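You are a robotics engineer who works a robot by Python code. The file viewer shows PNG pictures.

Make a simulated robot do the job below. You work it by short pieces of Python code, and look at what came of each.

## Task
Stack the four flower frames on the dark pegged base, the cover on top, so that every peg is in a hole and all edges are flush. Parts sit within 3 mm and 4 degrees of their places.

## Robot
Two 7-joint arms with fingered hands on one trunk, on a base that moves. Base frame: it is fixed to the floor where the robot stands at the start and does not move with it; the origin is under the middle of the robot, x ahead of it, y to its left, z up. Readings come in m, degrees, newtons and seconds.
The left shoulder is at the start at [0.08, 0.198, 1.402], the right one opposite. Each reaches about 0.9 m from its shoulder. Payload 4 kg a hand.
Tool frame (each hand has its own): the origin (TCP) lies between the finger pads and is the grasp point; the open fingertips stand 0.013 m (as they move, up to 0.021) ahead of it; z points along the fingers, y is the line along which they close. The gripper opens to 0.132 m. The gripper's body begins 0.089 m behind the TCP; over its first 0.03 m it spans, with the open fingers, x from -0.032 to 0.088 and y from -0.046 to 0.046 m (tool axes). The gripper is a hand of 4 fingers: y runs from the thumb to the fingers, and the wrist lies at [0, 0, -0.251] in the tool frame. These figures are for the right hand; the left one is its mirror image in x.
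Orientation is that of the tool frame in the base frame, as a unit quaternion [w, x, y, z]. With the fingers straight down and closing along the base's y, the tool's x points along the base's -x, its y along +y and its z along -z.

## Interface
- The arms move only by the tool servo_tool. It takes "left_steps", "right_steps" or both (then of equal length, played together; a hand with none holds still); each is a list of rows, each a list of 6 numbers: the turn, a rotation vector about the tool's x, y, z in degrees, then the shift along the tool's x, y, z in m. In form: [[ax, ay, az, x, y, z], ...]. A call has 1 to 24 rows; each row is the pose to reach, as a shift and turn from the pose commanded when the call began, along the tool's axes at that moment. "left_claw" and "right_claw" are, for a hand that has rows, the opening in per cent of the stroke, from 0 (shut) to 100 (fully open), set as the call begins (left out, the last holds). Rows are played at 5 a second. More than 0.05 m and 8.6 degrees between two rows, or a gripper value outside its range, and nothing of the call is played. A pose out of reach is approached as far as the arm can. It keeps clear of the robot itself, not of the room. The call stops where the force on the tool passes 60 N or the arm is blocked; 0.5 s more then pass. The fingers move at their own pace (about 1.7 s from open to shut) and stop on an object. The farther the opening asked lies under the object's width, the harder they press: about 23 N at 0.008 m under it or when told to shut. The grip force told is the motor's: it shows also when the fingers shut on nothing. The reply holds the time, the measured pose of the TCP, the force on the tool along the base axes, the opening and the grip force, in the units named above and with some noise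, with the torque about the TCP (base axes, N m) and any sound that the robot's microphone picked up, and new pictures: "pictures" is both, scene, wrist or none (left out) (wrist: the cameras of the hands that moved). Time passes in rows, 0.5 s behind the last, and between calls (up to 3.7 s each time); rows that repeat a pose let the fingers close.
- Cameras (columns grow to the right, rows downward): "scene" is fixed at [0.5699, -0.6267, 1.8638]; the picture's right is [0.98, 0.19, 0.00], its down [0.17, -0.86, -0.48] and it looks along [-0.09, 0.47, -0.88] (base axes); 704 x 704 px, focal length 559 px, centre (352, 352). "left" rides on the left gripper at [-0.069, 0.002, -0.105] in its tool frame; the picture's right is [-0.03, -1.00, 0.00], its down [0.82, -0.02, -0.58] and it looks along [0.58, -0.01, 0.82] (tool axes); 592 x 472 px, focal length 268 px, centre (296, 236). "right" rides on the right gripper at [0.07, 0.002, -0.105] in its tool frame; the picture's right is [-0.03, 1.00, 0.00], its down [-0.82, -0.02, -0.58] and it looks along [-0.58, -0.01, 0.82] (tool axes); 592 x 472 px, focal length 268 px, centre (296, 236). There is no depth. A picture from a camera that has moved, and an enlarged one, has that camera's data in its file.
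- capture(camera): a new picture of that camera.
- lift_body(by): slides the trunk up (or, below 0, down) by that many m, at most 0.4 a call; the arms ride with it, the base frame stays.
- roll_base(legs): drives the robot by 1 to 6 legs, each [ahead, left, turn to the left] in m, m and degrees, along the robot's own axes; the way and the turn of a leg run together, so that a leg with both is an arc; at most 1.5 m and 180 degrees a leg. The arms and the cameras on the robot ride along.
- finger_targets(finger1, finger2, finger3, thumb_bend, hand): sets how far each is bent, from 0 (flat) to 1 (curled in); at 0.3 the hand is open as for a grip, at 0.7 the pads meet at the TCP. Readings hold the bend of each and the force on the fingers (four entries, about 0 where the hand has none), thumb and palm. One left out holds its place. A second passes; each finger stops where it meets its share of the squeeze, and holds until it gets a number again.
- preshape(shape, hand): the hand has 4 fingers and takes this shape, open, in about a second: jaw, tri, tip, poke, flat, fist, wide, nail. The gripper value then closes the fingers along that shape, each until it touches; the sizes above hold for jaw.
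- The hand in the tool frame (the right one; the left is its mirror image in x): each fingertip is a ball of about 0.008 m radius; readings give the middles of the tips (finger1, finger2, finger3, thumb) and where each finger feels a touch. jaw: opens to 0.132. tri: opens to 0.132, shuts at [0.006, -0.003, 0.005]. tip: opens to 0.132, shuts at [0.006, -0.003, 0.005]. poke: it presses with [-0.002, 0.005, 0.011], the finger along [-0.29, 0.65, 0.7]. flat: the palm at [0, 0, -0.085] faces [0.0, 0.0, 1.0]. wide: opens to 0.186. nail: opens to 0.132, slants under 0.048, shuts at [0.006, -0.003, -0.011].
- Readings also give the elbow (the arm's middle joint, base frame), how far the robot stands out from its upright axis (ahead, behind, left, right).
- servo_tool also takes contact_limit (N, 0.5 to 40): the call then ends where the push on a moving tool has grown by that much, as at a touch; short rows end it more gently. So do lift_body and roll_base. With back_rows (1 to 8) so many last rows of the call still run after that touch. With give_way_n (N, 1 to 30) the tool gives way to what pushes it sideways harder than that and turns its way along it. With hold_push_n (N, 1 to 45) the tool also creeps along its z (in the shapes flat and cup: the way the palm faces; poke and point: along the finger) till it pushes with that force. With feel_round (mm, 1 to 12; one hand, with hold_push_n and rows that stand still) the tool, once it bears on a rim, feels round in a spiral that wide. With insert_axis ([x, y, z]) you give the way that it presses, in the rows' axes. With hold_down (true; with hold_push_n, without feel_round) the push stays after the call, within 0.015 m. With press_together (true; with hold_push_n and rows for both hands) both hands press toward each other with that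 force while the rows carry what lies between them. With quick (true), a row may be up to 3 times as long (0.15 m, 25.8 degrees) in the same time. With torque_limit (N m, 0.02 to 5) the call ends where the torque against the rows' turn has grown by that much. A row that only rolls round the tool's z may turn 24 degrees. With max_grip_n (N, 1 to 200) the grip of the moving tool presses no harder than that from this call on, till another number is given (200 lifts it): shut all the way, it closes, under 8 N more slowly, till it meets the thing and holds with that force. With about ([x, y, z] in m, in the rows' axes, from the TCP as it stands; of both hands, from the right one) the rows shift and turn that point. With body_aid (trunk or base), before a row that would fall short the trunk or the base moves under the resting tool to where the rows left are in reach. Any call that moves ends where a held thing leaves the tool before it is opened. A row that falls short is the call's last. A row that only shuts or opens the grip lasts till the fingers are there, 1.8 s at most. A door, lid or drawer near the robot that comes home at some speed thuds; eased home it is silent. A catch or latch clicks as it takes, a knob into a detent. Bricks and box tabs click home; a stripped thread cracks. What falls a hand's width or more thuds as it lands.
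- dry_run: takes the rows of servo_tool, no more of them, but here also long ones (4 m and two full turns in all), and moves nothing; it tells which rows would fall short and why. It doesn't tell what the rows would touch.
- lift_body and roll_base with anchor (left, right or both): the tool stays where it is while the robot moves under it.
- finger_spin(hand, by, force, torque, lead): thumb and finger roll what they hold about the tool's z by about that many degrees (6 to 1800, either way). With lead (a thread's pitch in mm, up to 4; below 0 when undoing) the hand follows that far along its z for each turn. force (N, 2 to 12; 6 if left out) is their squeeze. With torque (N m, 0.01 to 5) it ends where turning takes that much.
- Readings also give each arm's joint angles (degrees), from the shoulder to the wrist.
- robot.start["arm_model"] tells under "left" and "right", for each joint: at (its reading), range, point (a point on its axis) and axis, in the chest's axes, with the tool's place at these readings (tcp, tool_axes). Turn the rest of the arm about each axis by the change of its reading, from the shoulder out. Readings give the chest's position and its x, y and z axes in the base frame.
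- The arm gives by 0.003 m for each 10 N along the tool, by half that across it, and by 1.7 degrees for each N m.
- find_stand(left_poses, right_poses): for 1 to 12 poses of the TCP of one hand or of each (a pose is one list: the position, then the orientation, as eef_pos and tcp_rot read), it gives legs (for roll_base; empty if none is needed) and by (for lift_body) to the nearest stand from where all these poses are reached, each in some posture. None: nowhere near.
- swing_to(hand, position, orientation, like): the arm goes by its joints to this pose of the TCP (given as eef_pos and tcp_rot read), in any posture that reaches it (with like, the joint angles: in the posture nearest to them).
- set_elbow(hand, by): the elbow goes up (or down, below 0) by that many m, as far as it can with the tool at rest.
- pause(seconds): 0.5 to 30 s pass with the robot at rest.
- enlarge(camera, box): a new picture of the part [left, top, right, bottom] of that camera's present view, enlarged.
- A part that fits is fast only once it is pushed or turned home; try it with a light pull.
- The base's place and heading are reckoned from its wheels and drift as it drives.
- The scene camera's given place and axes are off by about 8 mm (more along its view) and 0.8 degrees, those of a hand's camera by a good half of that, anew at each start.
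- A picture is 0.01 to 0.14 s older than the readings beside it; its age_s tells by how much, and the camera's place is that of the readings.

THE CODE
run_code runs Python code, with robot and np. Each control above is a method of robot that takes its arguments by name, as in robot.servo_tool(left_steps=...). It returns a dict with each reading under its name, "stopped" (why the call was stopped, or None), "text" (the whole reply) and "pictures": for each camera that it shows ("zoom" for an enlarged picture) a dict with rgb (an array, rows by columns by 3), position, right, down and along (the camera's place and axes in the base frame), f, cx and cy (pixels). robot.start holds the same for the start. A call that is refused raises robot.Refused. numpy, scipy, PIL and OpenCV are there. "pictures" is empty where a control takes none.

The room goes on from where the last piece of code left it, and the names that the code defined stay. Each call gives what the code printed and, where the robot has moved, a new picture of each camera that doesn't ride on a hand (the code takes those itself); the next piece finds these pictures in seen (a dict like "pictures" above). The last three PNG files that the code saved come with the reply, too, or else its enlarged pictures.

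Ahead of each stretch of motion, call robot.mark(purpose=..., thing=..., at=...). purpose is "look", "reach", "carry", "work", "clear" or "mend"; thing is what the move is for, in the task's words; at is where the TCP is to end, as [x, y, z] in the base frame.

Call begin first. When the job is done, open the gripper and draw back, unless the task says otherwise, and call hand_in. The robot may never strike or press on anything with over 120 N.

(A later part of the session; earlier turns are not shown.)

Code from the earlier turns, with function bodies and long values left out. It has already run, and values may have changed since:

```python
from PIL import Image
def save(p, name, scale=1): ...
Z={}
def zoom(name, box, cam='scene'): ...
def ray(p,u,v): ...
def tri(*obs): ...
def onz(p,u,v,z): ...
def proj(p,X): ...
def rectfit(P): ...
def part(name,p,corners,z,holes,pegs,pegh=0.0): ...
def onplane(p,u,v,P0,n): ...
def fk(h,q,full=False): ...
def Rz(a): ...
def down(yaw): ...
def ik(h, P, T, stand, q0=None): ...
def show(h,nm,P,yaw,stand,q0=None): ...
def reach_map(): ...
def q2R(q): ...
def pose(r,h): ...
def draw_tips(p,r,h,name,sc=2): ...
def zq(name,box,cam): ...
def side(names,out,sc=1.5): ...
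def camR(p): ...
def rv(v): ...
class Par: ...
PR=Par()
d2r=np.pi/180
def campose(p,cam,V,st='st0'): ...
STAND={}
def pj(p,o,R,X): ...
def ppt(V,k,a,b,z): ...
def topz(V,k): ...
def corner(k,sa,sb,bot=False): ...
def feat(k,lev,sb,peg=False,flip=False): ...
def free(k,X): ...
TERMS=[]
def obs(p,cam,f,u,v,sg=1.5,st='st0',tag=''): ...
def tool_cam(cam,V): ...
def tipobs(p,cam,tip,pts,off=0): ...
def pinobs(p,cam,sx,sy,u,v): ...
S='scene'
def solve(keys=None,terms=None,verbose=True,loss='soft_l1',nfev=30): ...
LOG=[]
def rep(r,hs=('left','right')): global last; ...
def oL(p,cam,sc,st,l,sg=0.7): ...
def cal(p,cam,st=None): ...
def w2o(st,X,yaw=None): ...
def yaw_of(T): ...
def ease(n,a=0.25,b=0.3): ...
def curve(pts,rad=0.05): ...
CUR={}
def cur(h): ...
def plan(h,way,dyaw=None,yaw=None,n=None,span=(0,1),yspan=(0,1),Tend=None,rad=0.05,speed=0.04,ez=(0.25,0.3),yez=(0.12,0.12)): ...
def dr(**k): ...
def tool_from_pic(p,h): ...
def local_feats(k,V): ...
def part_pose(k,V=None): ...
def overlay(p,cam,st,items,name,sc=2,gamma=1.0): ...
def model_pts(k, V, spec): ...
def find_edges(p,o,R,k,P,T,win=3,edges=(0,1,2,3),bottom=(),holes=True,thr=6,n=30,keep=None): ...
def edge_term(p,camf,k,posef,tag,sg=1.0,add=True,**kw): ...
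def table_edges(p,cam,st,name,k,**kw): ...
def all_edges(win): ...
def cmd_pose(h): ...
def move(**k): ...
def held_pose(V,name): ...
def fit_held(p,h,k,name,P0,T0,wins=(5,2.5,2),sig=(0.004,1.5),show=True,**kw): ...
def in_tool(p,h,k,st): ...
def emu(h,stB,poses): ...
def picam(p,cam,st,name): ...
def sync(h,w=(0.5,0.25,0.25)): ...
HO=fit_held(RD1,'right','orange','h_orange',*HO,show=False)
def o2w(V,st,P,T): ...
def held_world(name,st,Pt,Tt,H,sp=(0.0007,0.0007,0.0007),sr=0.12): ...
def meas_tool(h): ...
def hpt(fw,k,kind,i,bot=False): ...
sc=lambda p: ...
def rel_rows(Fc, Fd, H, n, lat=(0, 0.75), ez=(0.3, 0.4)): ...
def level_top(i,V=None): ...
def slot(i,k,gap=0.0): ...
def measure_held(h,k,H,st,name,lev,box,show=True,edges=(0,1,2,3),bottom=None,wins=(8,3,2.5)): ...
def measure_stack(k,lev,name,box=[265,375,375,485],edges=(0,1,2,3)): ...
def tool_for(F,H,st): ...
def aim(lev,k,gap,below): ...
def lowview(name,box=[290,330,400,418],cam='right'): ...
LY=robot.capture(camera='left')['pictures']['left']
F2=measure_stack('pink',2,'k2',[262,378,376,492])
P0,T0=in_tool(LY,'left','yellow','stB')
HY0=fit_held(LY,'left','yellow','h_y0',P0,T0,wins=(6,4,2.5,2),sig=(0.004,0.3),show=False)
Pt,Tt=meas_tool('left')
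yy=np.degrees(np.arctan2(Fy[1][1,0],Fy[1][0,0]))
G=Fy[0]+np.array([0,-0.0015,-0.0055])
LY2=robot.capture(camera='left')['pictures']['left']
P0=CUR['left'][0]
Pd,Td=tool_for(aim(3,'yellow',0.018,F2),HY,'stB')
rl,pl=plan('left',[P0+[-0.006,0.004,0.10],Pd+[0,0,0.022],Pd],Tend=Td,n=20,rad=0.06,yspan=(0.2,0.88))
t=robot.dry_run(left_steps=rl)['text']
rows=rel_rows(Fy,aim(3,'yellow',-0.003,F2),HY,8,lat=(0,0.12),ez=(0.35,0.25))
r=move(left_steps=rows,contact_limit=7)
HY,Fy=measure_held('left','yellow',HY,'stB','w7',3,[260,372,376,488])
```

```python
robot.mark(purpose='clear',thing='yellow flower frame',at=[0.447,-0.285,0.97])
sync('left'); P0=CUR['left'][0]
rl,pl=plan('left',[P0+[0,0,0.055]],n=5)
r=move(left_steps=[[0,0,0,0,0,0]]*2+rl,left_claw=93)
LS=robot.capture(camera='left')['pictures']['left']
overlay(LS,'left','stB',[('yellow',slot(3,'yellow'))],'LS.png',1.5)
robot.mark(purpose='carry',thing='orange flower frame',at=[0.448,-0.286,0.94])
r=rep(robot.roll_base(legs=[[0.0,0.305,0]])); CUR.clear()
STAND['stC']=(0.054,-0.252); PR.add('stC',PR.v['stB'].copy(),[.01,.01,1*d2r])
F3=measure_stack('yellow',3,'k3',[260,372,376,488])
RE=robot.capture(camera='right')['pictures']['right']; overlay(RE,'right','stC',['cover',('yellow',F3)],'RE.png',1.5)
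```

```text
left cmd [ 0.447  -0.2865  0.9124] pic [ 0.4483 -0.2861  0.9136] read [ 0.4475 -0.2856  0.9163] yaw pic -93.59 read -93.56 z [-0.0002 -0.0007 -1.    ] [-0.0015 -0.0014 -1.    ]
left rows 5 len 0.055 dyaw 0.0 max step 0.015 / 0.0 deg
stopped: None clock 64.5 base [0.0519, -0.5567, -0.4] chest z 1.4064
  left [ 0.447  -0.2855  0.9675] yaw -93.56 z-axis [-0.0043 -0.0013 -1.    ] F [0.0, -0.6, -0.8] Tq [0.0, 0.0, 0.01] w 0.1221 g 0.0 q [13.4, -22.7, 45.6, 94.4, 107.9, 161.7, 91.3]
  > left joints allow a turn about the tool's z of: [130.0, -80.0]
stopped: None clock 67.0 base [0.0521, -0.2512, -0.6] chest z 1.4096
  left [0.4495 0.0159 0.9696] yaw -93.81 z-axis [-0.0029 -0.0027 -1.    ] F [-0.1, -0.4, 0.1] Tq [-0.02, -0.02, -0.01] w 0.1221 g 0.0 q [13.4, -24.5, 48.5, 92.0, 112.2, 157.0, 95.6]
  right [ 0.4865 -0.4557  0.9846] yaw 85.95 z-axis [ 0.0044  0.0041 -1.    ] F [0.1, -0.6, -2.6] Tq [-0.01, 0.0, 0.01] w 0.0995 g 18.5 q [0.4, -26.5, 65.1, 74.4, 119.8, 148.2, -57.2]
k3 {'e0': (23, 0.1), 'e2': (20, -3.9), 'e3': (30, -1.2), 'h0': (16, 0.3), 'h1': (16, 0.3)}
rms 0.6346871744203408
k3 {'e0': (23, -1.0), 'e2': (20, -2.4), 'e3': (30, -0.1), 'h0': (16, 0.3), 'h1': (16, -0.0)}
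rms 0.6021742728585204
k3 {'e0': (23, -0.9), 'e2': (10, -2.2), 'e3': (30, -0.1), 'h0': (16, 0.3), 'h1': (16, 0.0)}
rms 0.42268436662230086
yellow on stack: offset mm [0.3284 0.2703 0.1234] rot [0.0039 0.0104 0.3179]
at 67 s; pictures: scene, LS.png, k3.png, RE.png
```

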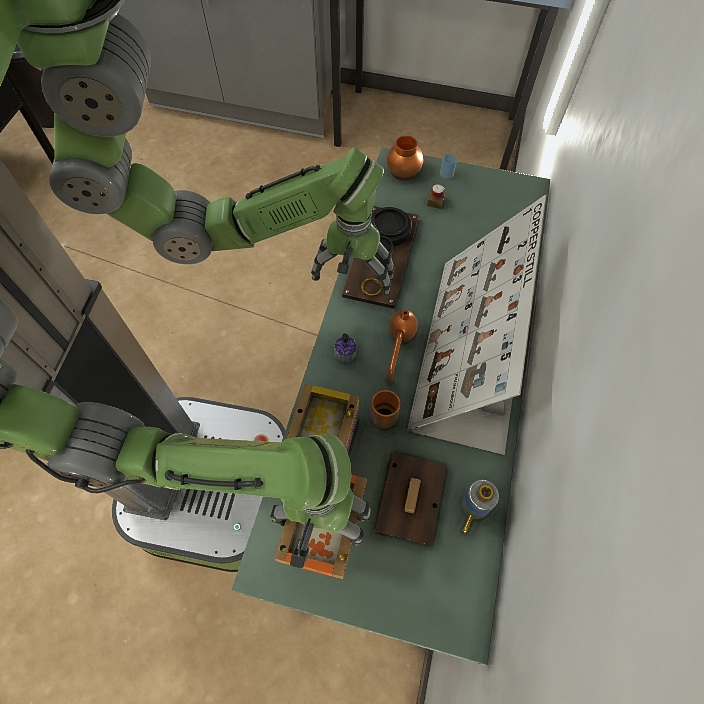

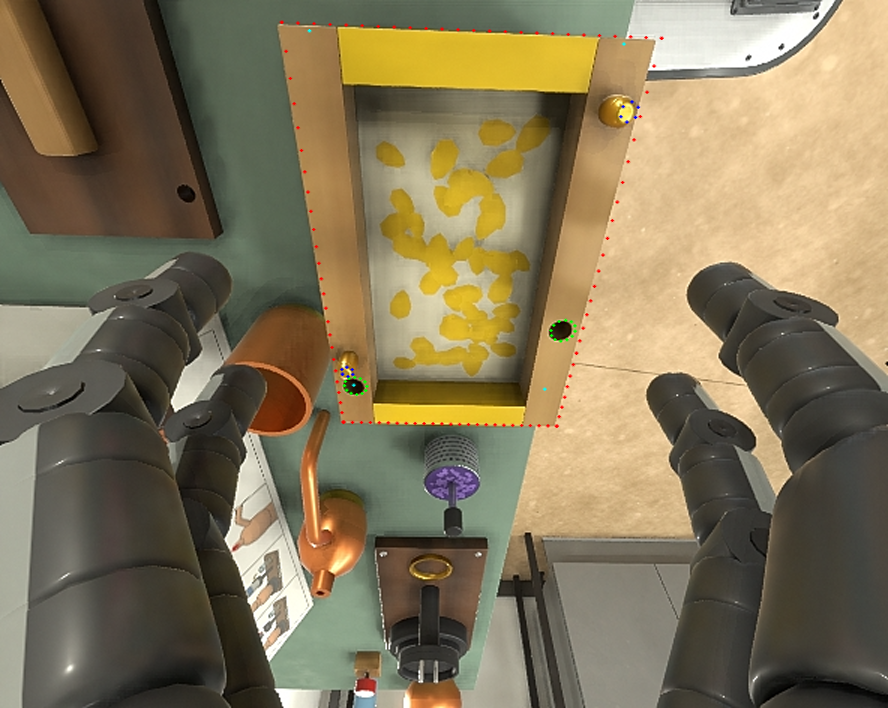

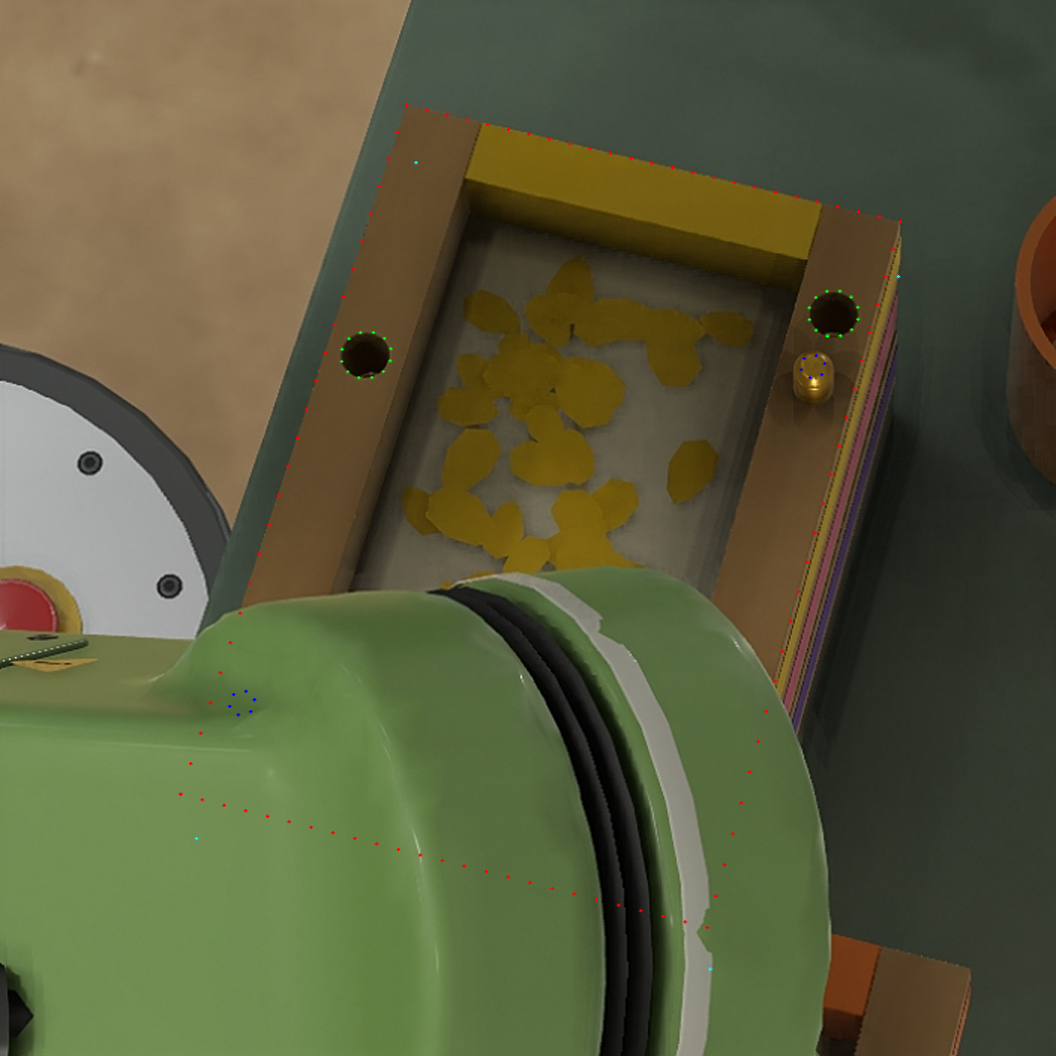

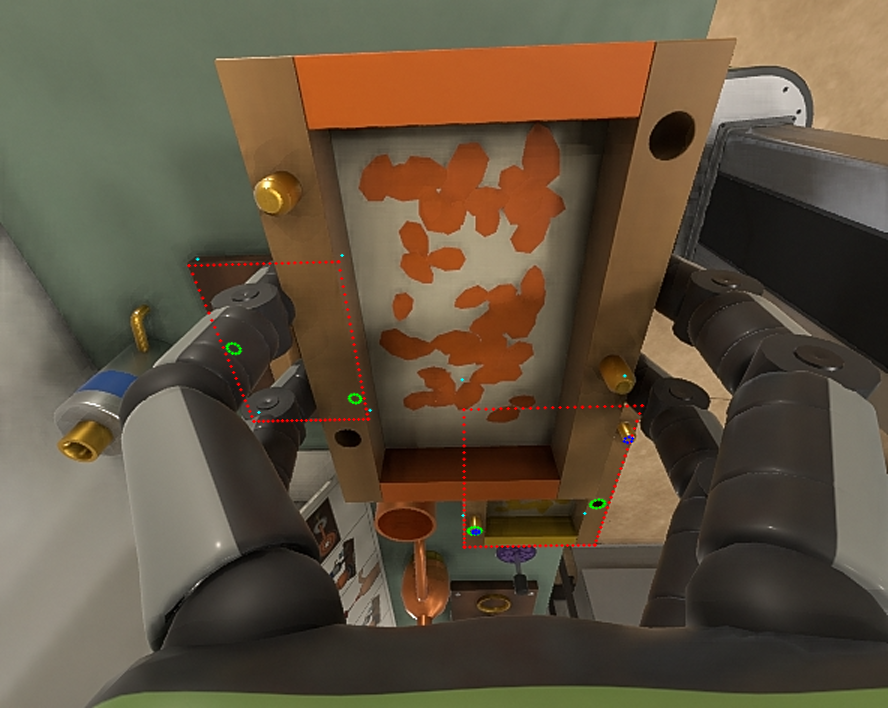

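```python
HO,Fo=measure_held('right','orange',HO,'stC','w8',4,[262,468,380,586],wins=(12,6,3,2.5))
print(PR.v['w8'])
```

```text
h_orange {'e0': (28, -0.5), 'e1': (27, -0.7), 'e2': (21, -1.5), 'e3': (30, -0.1), 'h0': (11, -1.4), 'h1': (16, -0.0)}
rms 0.4700726617984658
h_orange {'e0': (27, 0.0), 'e1': (27, -0.0), 'e2': (24, 0.2), 'e3': (30, 0.0), 'h0': (16, 0.4), 'h1': (16, 0.0)}
rms 0.46482429522475527
h_orange in tool: pos [ 0.5538 -0.7156 -8.8612] rot [ 0.0417  0.5266 -0.1223] sd [0.0247 0.0614 0.0524] [0.1223 0.0542 0.034 ]
w8 {'e0': (20, -6.0), 'e1': (7, -6.2), 'e2': (12, 4.3), 'e3': (24, -5.6), 'h0': (14, -0.9), 'b3': (24, 7.8)}
rms 3.109986128442951
w8 {'e0': (19, -0.2), 'e1': (7, -0.9), 'e2': (12, -0.5), 'e3': (24, -3.2), 'h0': (12, -1.8), 'b3': (24, 1.3)}
rms 3.2590011772369523
w8 {'e0': (17, -0.8), 'e1': (7, -0.9), 'e2': (12, -0.6), 'e3': (17, -1.9), 'h0': (4, -0.9), 'b3': (24, 1.3)}
rms 3.431542578592424
w8 {'e0': (19, -1.1), 'e1': (7, -1.2), 'e2': (12, -0.7), 'e3': (13, -1.8), 'h0': (3, 0.3), 'b3': (23, 1.2)}
rms 3.1974047839447572
robot says offset from slot mm [  41.6118 -169.769    45.5858] rot deg [-0.3689 -0.1445  0.3615]
scene says offset from slot mm [  42.8446 -170.1067   47.3265] rot deg [ 3.8634 -0.1663  0.0721]
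[ 0.0012 -0.0003  0.0017  0.0739 -0.0002 -0.005 ]
at 67 s; pictures: w8.png
```

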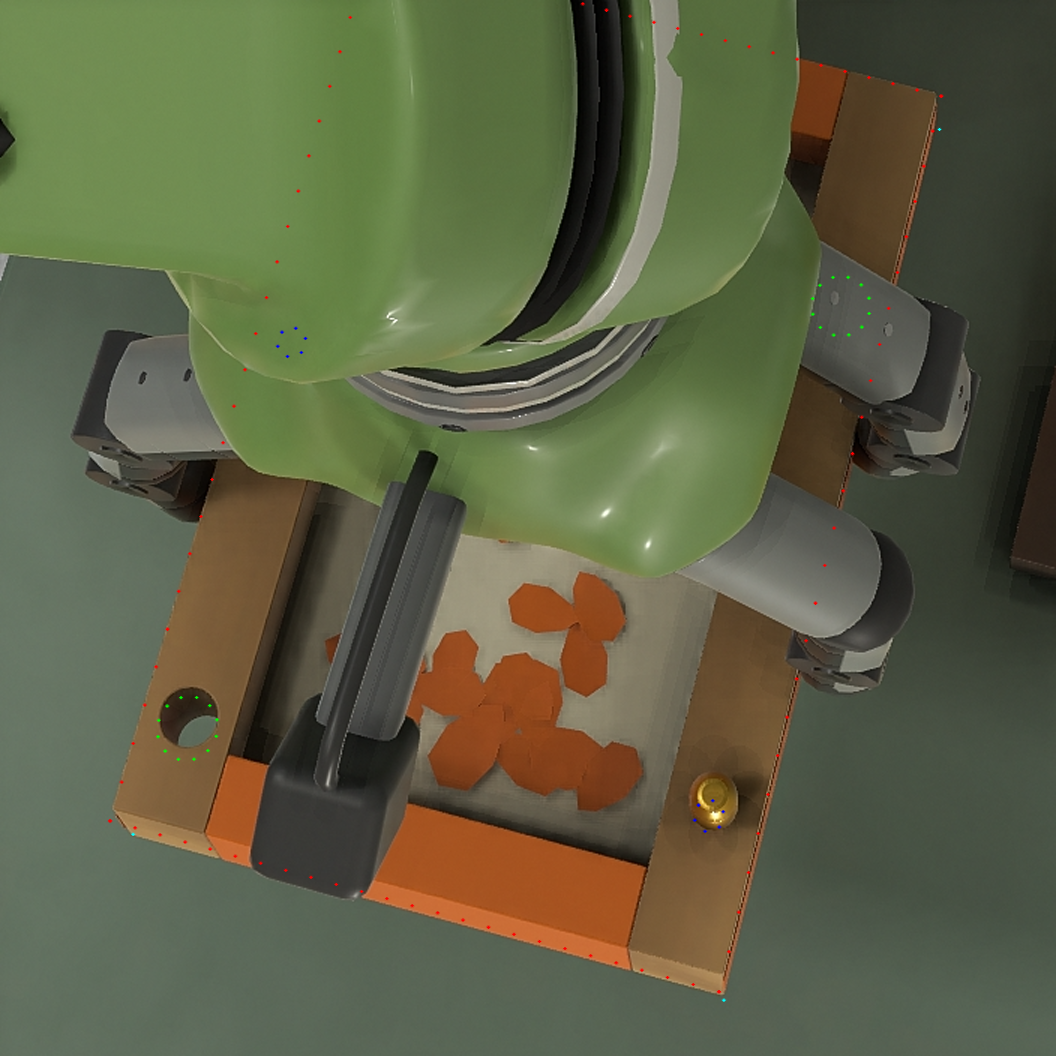

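```python
Pt,Tt=meas_tool('right'); PR.v['w8'][:]=0; PR.s['w8'][:]=[.0008]*3+[.12*d2r]*3
fw=held_world('w8','stC',Pt,Tt,HO); n0=len(TERMS); z=Z['w8']
for f,u,v in [(hpt(fw,'orange','c',3),113,809),(hpt(fw,'orange','c',0),724,970),(hpt(fw,'orange','c',1),937,93),(hpt(fw,'orange','h',0),188,717),(hpt(fw,'orange','c',0,True),724,994)]: obs(z,S,f,u/1.5,v/1.5)
solve(['stC','w8'],TERMS[n0:],loss='linear')
edge_term(z,sc(z),'orange',fw,'w8',sg=2,win=2.5,edges=(1,2,3),bottom=(3,))
LE=robot.capture(camera='left')['pictures']['left']
solve(['stC','w8'],TERMS[n0:],loss='linear')
Fo=fw(PR.v); print((Fo[0]-slot(4,'orange')[0])*1000)
overlay(z,'scene',None,[('orange',Fo)],'w8.png',1.5)
```

```text
stC [ 0.002  -0.0011  0.0065] +- [0.0011 0.0015 0.003 ]
w8 [-0.      0.     -0.0004 -0.0002  0.0002  0.0001] +- [0.0008 0.0008 0.0007 0.0021 0.0021 0.0021]
rms 0.5217501802613341
w8 {'e1': (7, 1.3), 'e2': (12, 0.6), 'e3': (24, -0.9), 'h0': (16, 0.5), 'b3': (24, -0.5)}
stC [ 0.0022 -0.0009  0.0057] +- [0.001  0.0013 0.0025]
w8 [ 0.      0.     -0.0007  0.0002  0.0002  0.    ] +- [0.0008 0.0008 0.0006 0.0019 0.0021 0.0021]
rms 0.3012227412767814
[  42.4276 -167.9658   44.883 ]
at 67 s; pictures: w8.png
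```

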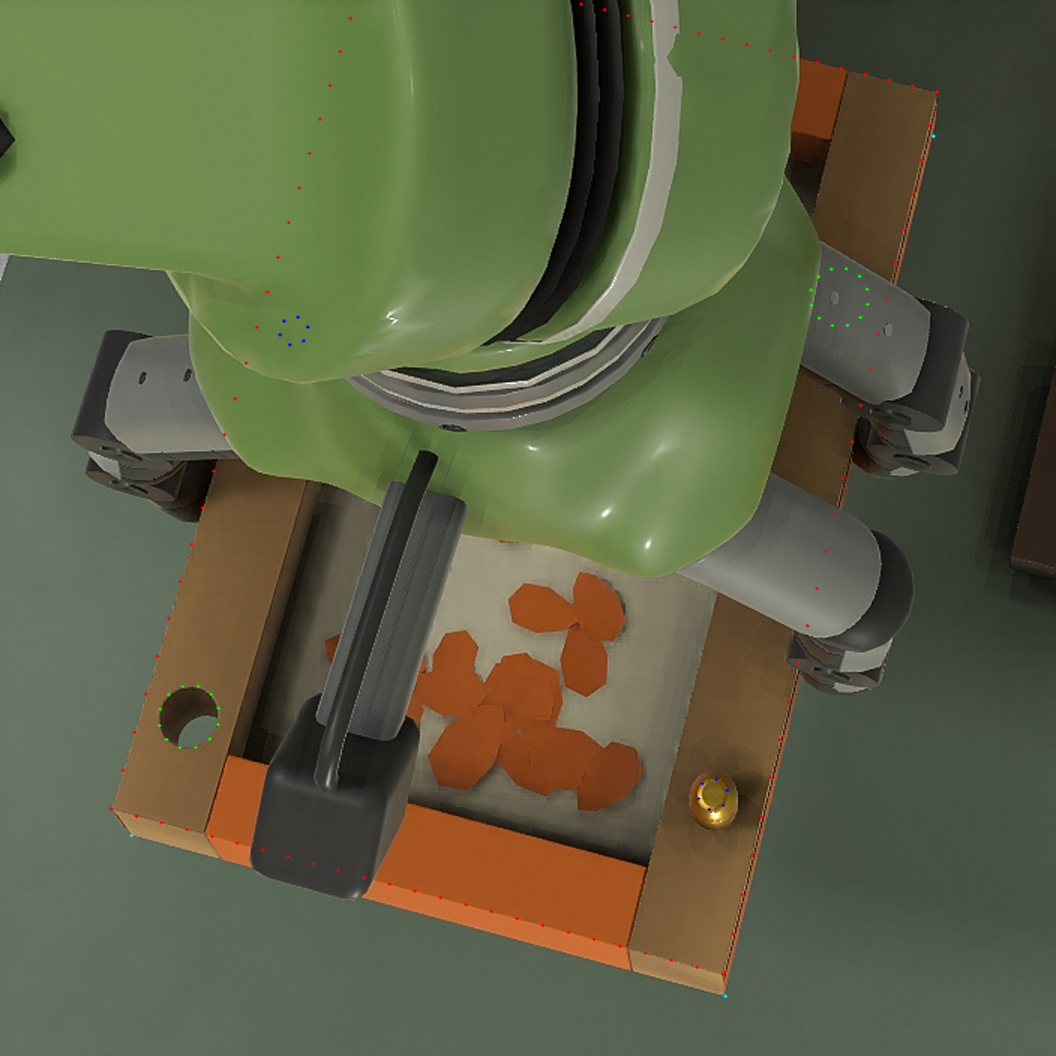

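```python
sync('right'); P0=CUR['right'][0]
Pd,Td=tool_for(aim(4,'orange',0.018,F3),HO,'stC'); print(Pd,yaw_of(Td))
rr,pr=plan('right',[Pd+[0,0,0.02],Pd],Tend=Td,n=9,rad=0.05)
for a,T in pr: print(a,round(yaw_of(T)))
t=robot.dry_run(right_steps=rr)['text']; print(t); assert 'every row' in t
robot.mark(purpose='carry',thing='orange flower frame',at=(Pd-[0,0,0.018]).tolist())
r=move(right_steps=rr)
HO,Fo=measure_held('right','orange',HO,'stC','w9',4,[258,366,376,484])
```

```text
right cmd [ 0.4873 -0.4536  0.9848] pic [ 0.4863 -0.4547  0.9847] read [ 0.4865 -0.4557  0.9846] yaw pic 85.96 read 85.95 z [ 0.0005  0.0015 -1.    ] [ 0.0044  0.0041 -1.    ]
[ 0.4451 -0.2867  0.9571] 85.38591027594653
right rows 9 len 0.185 dyaw -0.6 max step 0.028 / 0.1 deg
[ 0.4853 -0.4482  0.9845] 86
[ 0.4807 -0.4299  0.9836] 86
[ 0.474  -0.4027  0.9824] 86
[ 0.4671 -0.3751  0.9811] 86
[ 0.4602 -0.3476  0.9799] 86
[ 0.4534 -0.3201  0.9782] 86
[ 0.4473 -0.2955  0.9735] 85
[ 0.4451 -0.2867  0.9623] 85
[ 0.4451 -0.2867  0.9571] 85
every row is in reach
right fingertips at the last pose, as now bent (base frame): [[0.388, -0.299, 0.951], [0.391, -0.264, 0.951], [0.505, -0.273, 0.951], [0.502, -0.309, 0.951]]
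stopped: None clock 69.2 base [0.0521, -0.251, -0.6] chest z 1.4099
  right [ 0.4447 -0.2857  0.9576] yaw 85.54 z-axis [ 0.0016  0.0042 -1.    ] F [-0.4, 0.6, -2.2] Tq [-0.01, 0.01, -0.02] w 0.0994 g 17.8 q [-27.8, -21.4, 51.6, 82.1, 121.2, 146.6, -27.1]
  > right joints allow a turn about the tool's z of: [210.0, -160.0]
h_orange {'e0': (25, -0.1), 'e1': (30, 0.1), 'e2': (28, 0.3), 'e3': (29, 0.0), 'h0': (16, 0.3), 'h1': (16, -0.2)}
rms 0.848288150948809
h_orange {'e0': (25, 0.0), 'e1': (30, 0.0), 'e2': (26, 0.2), 'e3': (28, 0.0), 'h0': (16, 0.3), 'h1': (16, -0.1)}
rms 0.6161911225913279
h_orange in tool: pos [ 0.5326 -0.707  -8.8804] rot [ 0.1746  0.574  -0.1326] sd [0.0259 0.0597 0.0535] [0.1157 0.0538 0.0339]
w9 {'e0': (8, 1.3), 'e1': (8, 2.3), 'e2': (15, -1.3), 'e3': (30, -2.1), 'h0': (16, 0.1), 'h1': (5, 1.3), 'b3': (30, -1.6)}
rms 0.6587674642509724
w9 {'e0': (17, 0.0), 'e1': (8, 0.2), 'e2': (14, -0.3), 'e3': (30, -0.1), 'h0': (16, 0.4), 'h1': (4, -1.4), 'b3': (30, 0.3)}
rms 0.3429526604003722
w9 {'e0': (18, -0.6), 'e1': (9, 0.4), 'e2': (14, -0.2), 'e3': (30, -0.2), 'h0': (16, 0.3), 'h1': (3, -1.4), 'b3': (30, 0.3)}
rms 0.332411960930091
robot says offset from slot mm [ 0.3643  1.6143 17.9196] rot deg [-0.3658 -0.1679  0.0489]
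scene says offset from slot mm [ 0.1256  1.0004 18.2079] rot deg [-0.3234 -0.0896  0.0127]
at 69 s; pictures: scene, w9.png
```

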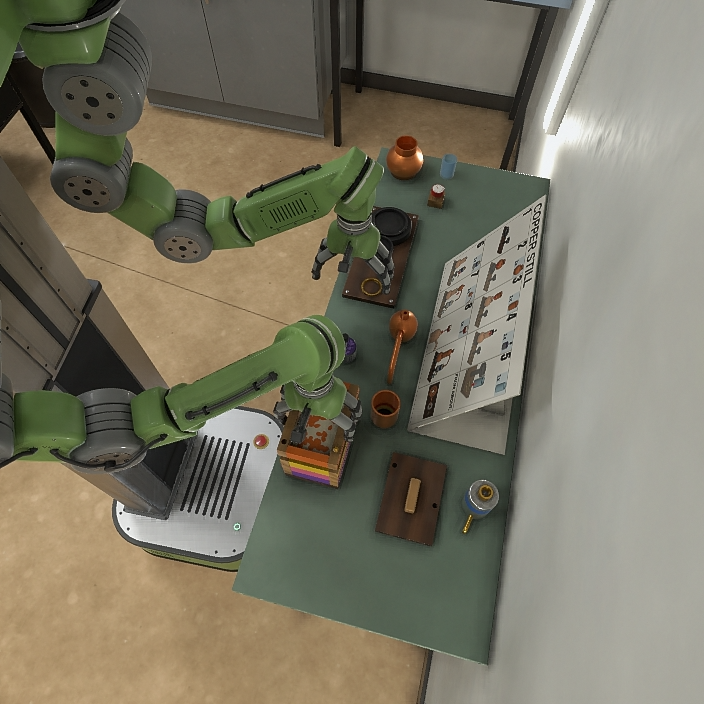

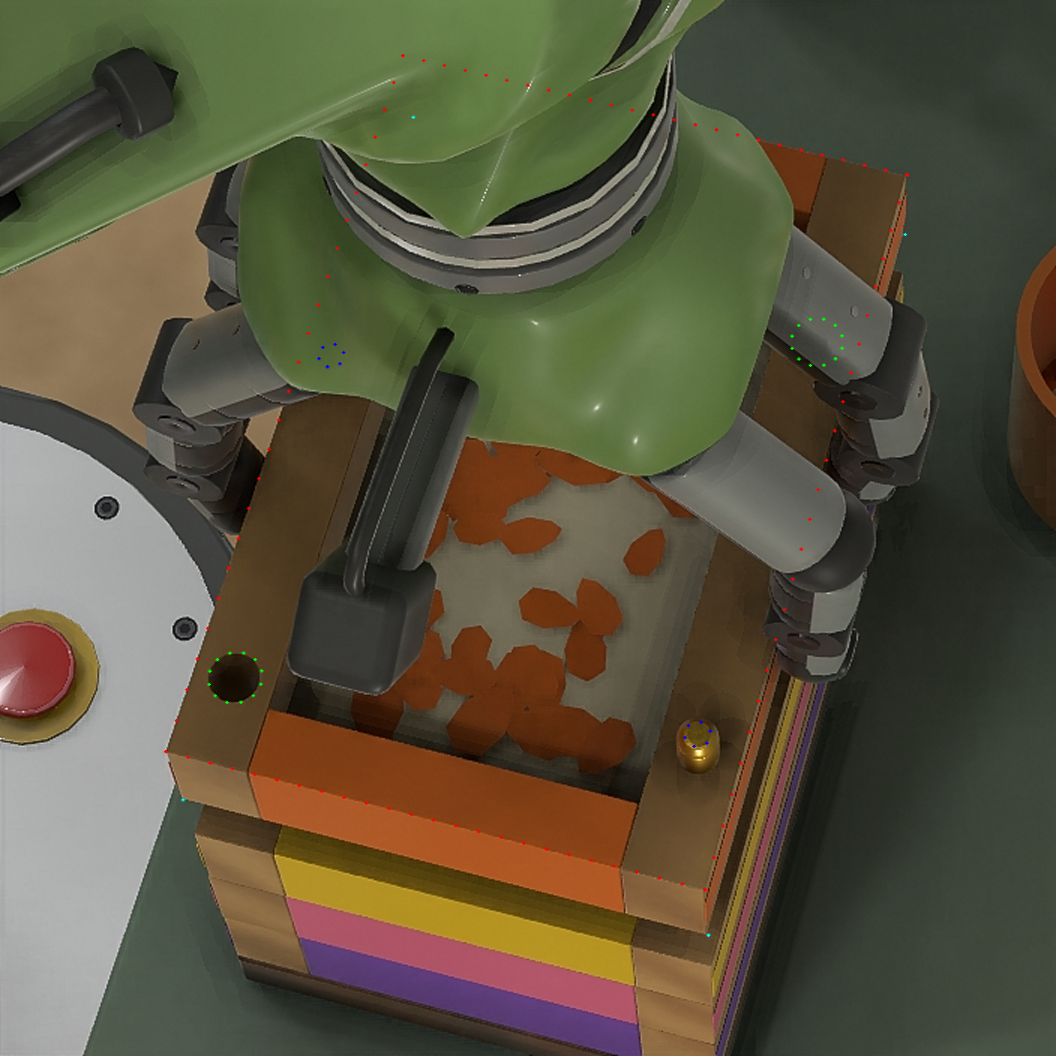

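```python
rows=rel_rows(Fo,aim(4,'orange',-0.0025,F3),HO,8,lat=(0,0.2),ez=(0.25,0.25))
r=move(right_steps=rows,contact_limit=7)
HO,Fo=measure_held('right','orange',HO,'stC','w10',4,[258,366,376,484])
zoom('st4',[268,425,358,495])
```

```text
shift world mm [  0.0577  -0.7879 -20.7032] turn [-0.1135 -0.3158  0.0129]
stopped: stopped in row 8 (right hand): the force on the tool changed by as much as was asked; the commanded pose now lies on the row's line, as far along as the tool got clock 71.6 base [0.0521, -0.2509, -0.6] chest z 1.4098
  right [ 0.4462 -0.2863  0.9412] yaw 85.38 z-axis [-0.0009  0.0128 -0.9999] F [0.2, -0.1, -1.1] Tq [-0.05, -0.05, -0.03] w 0.0953 g 15.7 q [-27.5, -19.8, 47.1, 83.2, 125.0, 142.3, -23.9]
  > right joints allow a turn about the tool's z of: [210.0, -160.0]
  > stopped in row 8 (right hand): the force on the tool changed by as much as was asked; the commanded pose now lies on the row's line, as far along as the tool got
h_orange {'e0': (23, 0.1), 'e1': (30, 0.3), 'e2': (28, -0.2), 'e3': (30, -0.5), 'h0': (16, 0.2), 'h1': (16, -0.0)}
rms 0.780410356118874
h_orange {'e0': (23, 0.0), 'e1': (30, -0.0), 'e2': (28, 0.1), 'e3': (30, -0.1), 'h0': (16, 0.3), 'h1': (16, -0.0)}
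rms 0.6644835854409115
h_orange in tool: pos [ 0.6304 -0.4536 -9.0072] rot [ 0.4373  0.7787 -0.2327] sd [0.0251 0.0608 0.0529] [0.1167 0.0527 0.0334]
w10 {'e0': (17, 0.8), 'e1': (9, 2.3), 'e2': (12, -2.9), 'e3': (30, -1.7), 'h0': (16, -0.1), 'h1': (3, 4.5), 'b3': (30, -3.5)}
rms 0.6083944014276258
w10 {'e0': (17, 0.1), 'e1': (9, -0.1), 'e2': (13, -0.4), 'e3': (30, 0.5), 'h0': (16, 0.4), 'h1': (3, 1.1), 'b3': (30, -1.0)}
rms 0.4898465079550374
w10 {'e0': (17, -1.4), 'e1': (9, -0.1), 'e2': (13, -0.3), 'e3': (30, 0.5), 'h0': (16, 0.4), 'h1': (3, 1.1), 'b3': (30, -1.0)}
rms 0.4799845411404649
robot says offset from slot mm [1.2643 1.4177 1.5251] rot deg [-0.0684 -0.3356  0.1011]
scene says offset from slot mm [0.5711 0.616  1.9958] rot deg [-0.2433 -0.2181  0.0822]
at 72 s; pictures: scene, w10.png, st4.png
```

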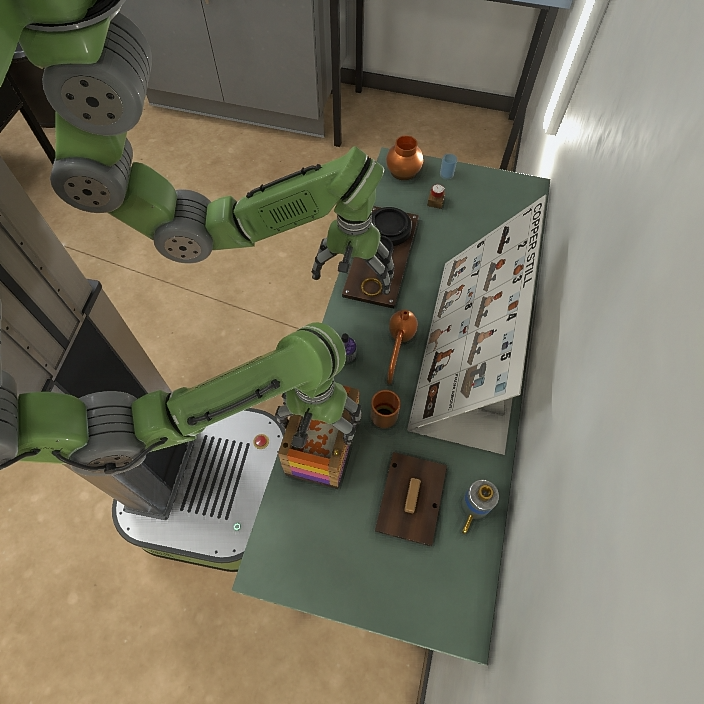

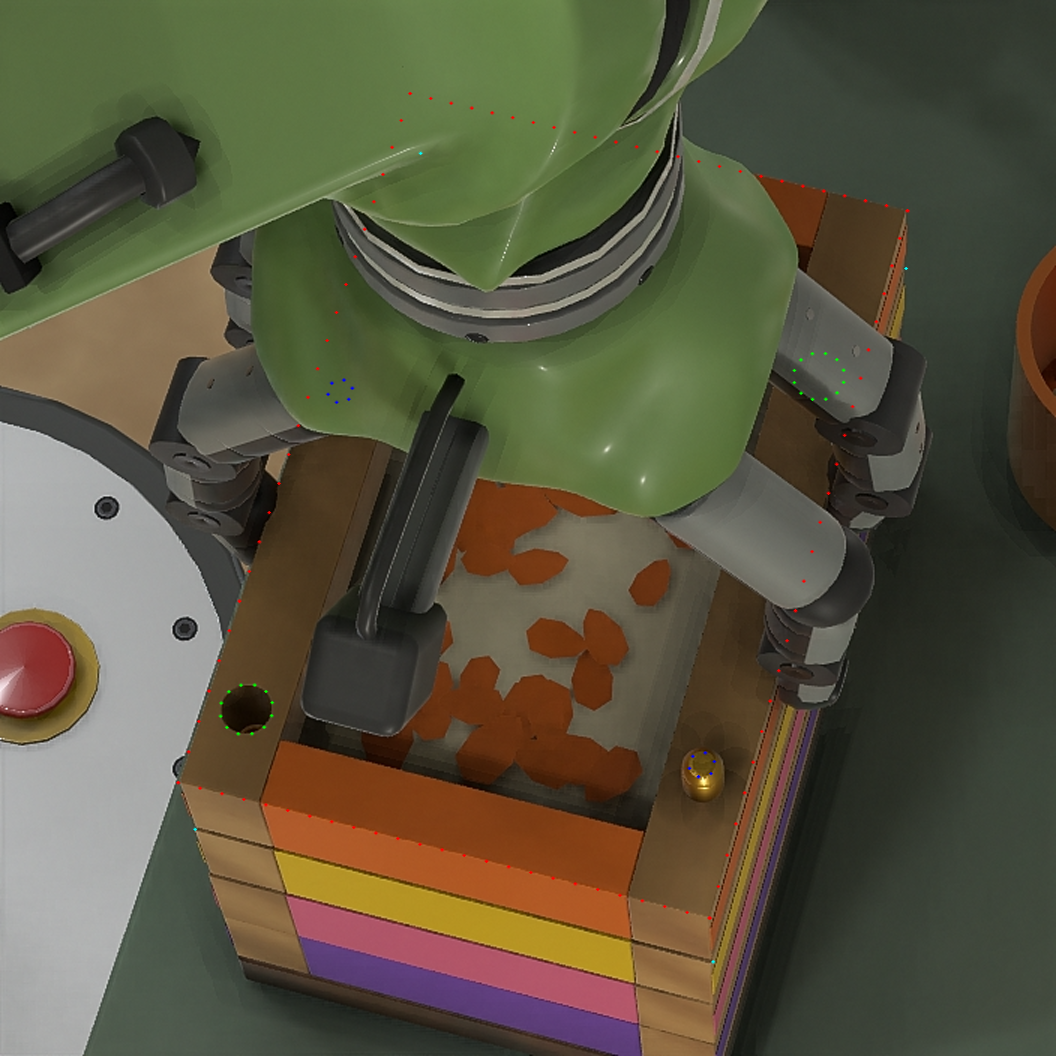

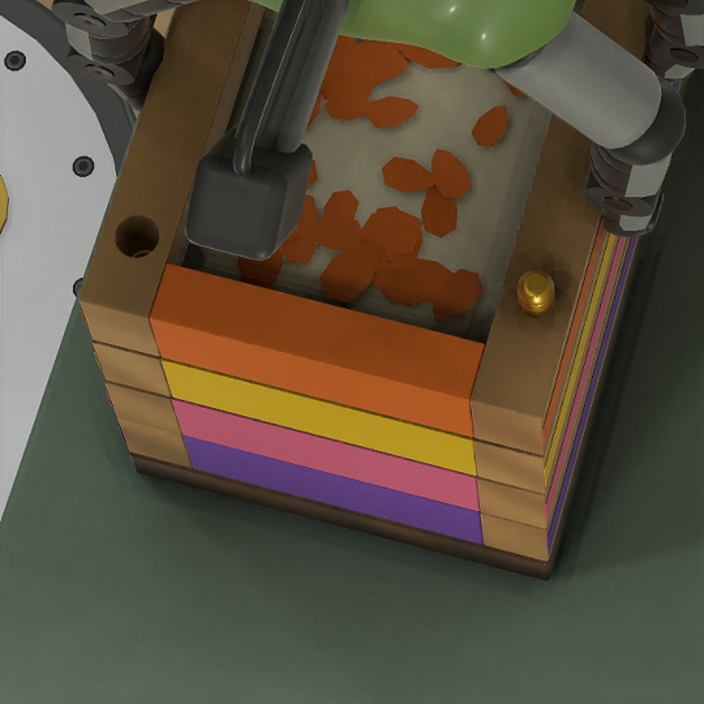

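```python
for L in LOG[-3:]: print(L['right_fingertips'],L['right_finger forces'],L['right_bend'],L['right_grip_width'])
print(last['text'])
RF=robot.capture(camera='right')['pictures']['right']; save(RF,'RF.png',2)
p=zq('ss2',[275,440,345,495],'scene'); im=np.asarray(p['rgb']).astype(float); Image.fromarray((255*(im/255)**0.7).astype(np.uint8)).resize((1056,1056),Image.BICUBIC).save('c.png')
```

```text
[[0.0181, 0.0561, 0.0058], [-0.0176, 0.0557, 0.0058], [-0.0173, -0.0581, 0.0052], [0.0183, -0.0578, 0.0065]] [15.7, 15.6, 16.8, 0.0, 14.2, 0.0] [0.41, 0.41, 0.4, 0.39] 0.0995
[[0.0181, 0.0561, 0.0058], [-0.0176, 0.0557, 0.0058], [-0.0173, -0.0581, 0.0052], [0.0183, -0.0578, 0.0065]] [15.5, 15.6, 16.9, 0.0, 14.3, 0.1] [0.41, 0.41, 0.4, 0.39] 0.0994
[[0.0169, 0.0534, 0.0061], [-0.0177, 0.0544, 0.0059], [-0.0178, -0.0548, 0.0055], [0.0183, -0.0558, 0.0069]] [11.3, 11.3, 13.1, 0.0, 9.6, 0.0] [0.42, 0.42, 0.41, 0.42] 0.0953
clock: 71.6
left_eef_pos: [0.4508, 0.018, 0.9675]
left_tcp_rot: [0.0, 0.73, 0.683, -0.003]
left_contact_force: [0.1, 0.1, 0.5]
left_ft_torque: [-0.02, 0.01, 0.0]
left_grip_width: 0.1221
left_gripper_force: 0.1
left_shape: jaw
left_bend: [0.33, 0.33, 0.32, 0.33]
left_finger forces: [0.0, 0.1, 0.0, 0.0, 0.1, 0.0]
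left_fingertips: [[-0.0174, 0.0707, 0.0053], [0.018, 0.0689, 0.0061], [0.0182, -0.0701, 0.0049], [-0.0192, -0.0697, 0.0049]]
left_joint angles: [13.3, -24.4, 48.5, 91.9, 112.2, 157.1, 95.7]
left_elbow: [0.1669, -0.0474, 1.1189]
right_eef_pos: [0.4462, -0.2863, 0.9412]
right_tcp_rot: [0.004, -0.678, 0.735, 0.005]
right_contact_force: [0.2, -0.1, -1.1]
right_ft_torque: [-0.05, -0.05, -0.03]
right_grip_width: 0.0953
right_gripper_force: 15.7
right_shape: jaw
right_bend: [0.42, 0.42, 0.41, 0.42]
right_finger forces: [11.3, 11.3, 13.1, 0.0, 9.6, 0.0]
right_fingertips: [[0.0169, 0.0534, 0.0061], [-0.0177, 0.0544, 0.0059], [-0.0178, -0.0548, 0.0055], [0.0183, -0.0558, 0.0069]]
right_touch: [[0.0182, 0.0513, 0.0062], [-0.0185, 0.0505, 0.0065], [-0.0184, -0.0531, 0.0058], [0.0186, -0.0532, 0.0043]]
right_joint angles: [-27.5, -19.8, 47.1, 83.2, 125.0, 142.3, -23.9]
right_elbow: [0.1785, -0.4253, 1.1209]
right joints allow a turn about the tool's z of: [210.0, -160.0]
trunk travel left (down, up): [-0.82, 0.02]
robot x, y, heading: [0.0521, -0.2509, -0.6]
stands out: [0.475, 0.275, 0.321, 0.299]
chest position: [0.0562, -0.2493, 1.4098]
chest axes: [[1.0, -0.0099, -0.0015], [0.0099, 1.0, -0.0003], [0.0015, 0.0003, 1.0]]
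stopped in row 8 (right hand): the force on the tool changed by as much as was asked; the commanded pose now lies on the row's line, as far along as the tool got
at 72 s; pictures: RF.png, c.png
```

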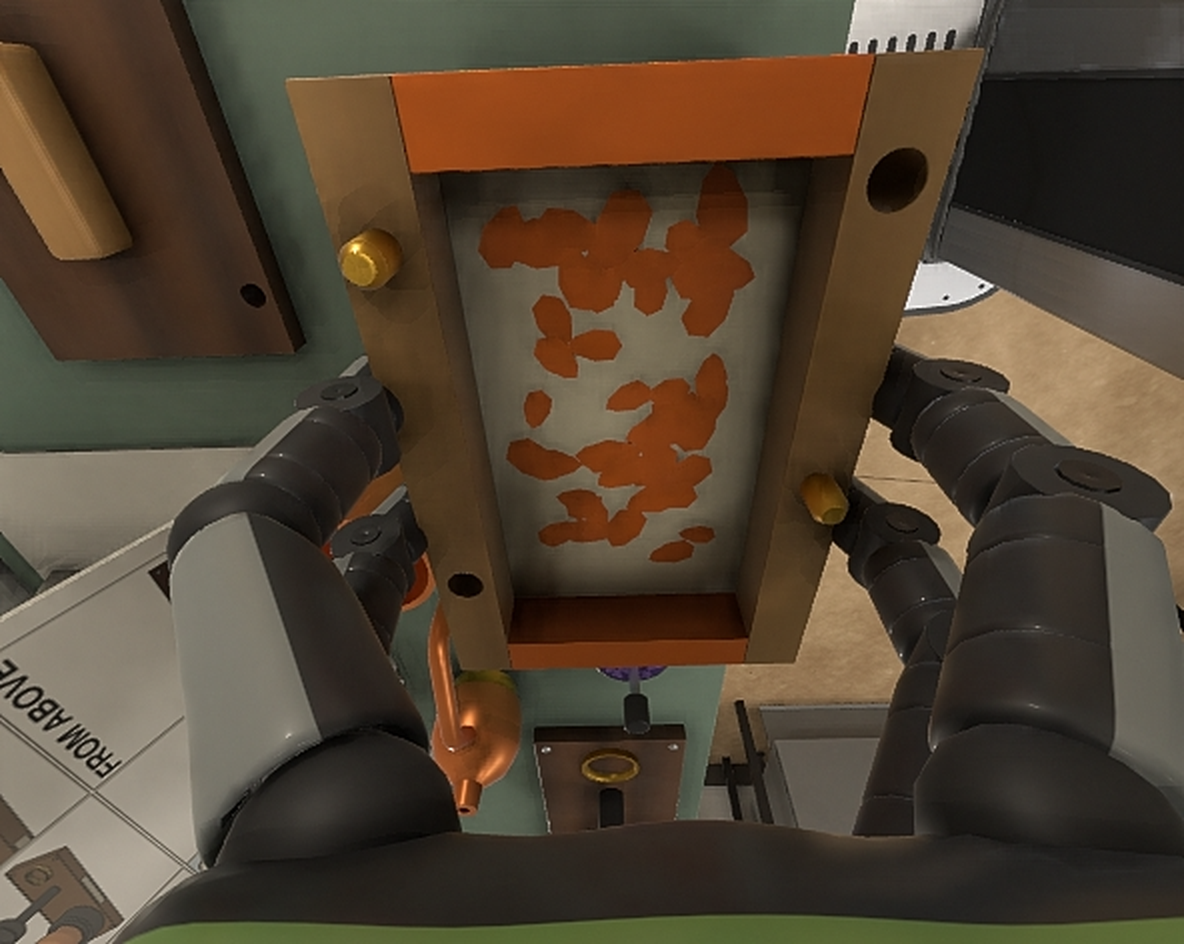

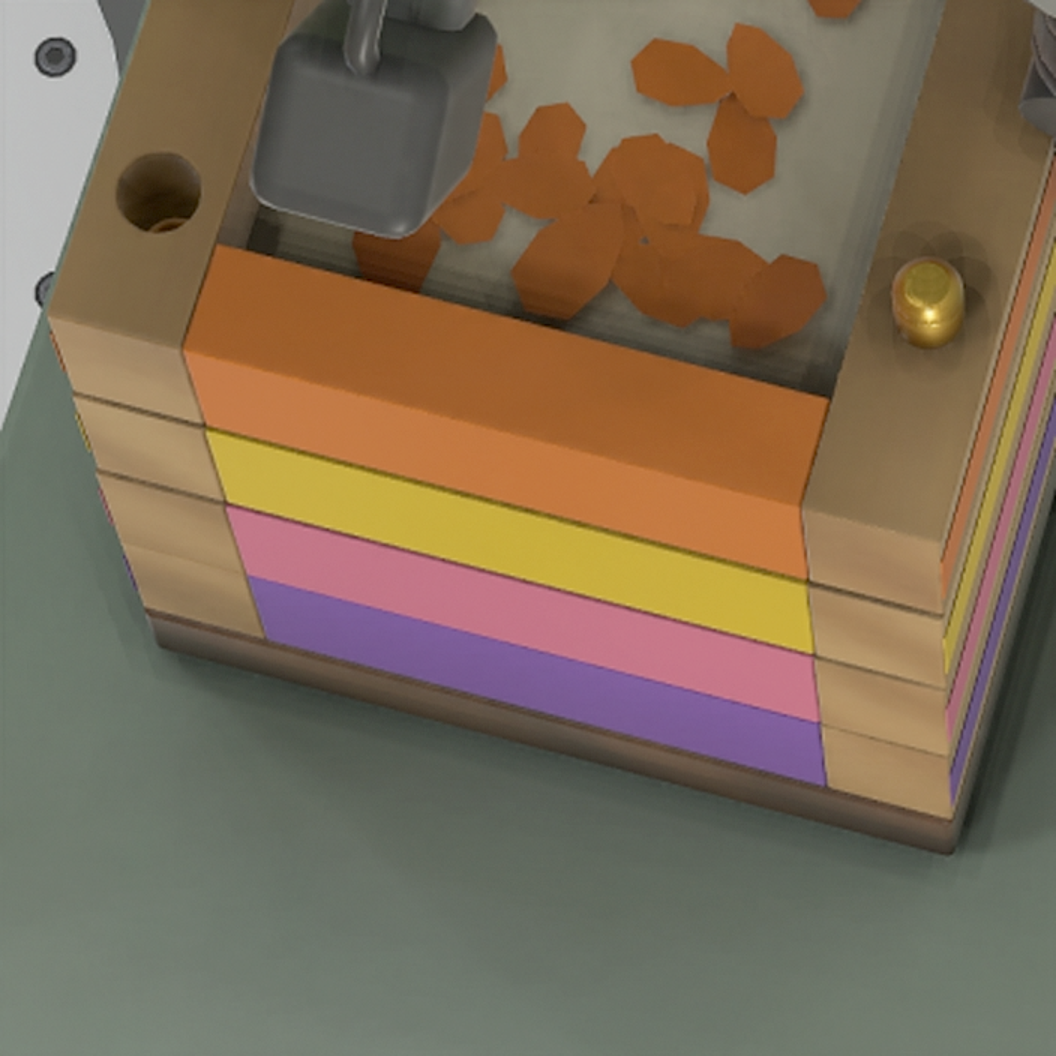

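```python
robot.mark(purpose='work',thing='orange flower frame',at=[0.446,-0.286,0.939])
r=move(right_steps=[[0,0,0,0,0,0.0015],[0,0,0,0,0,0.003]])
print(r['right_fingertips'],r['right_finger forces'])
def gam(name,box,cam='scene',g=0.7):
    p=zq(name,box,cam); im=np.asarray(p['rgb']).astype(float); Image.fromarray((255*(im/255)**g).astype(np.uint8)).resize((int(im.shape[1]*1.5),int(im.shape[0]*1.5)),Image.BICUBIC).save(name+'.png')
gam('ss3',[275,440,345,495])
```

```text
stopped: None clock 72.5 base [0.0521, -0.251, -0.6] chest z 1.4086
  right [ 0.4461 -0.2866  0.941 ] yaw 85.38 z-axis [ 0.0019  0.0127 -0.9999] F [-1.1, -0.4, 5.9] Tq [-0.02, -0.03, 0.0] w 0.0968 g 12.0 q [-27.4, -19.7, 46.9, 83.2, 125.2, 142.0, -23.8]
  > right joints allow a turn about the tool's z of: [210.0, -160.0]
[[0.0176, 0.0543, 0.0063], [-0.0177, 0.0544, 0.0059], [-0.0178, -0.0548, 0.0055], [0.0183, -0.0558, 0.0069]] [7.2, 7.3, 8.7, 0.1, 5.0, 0.0]
at 72 s; pictures: scene, ss3.png
```

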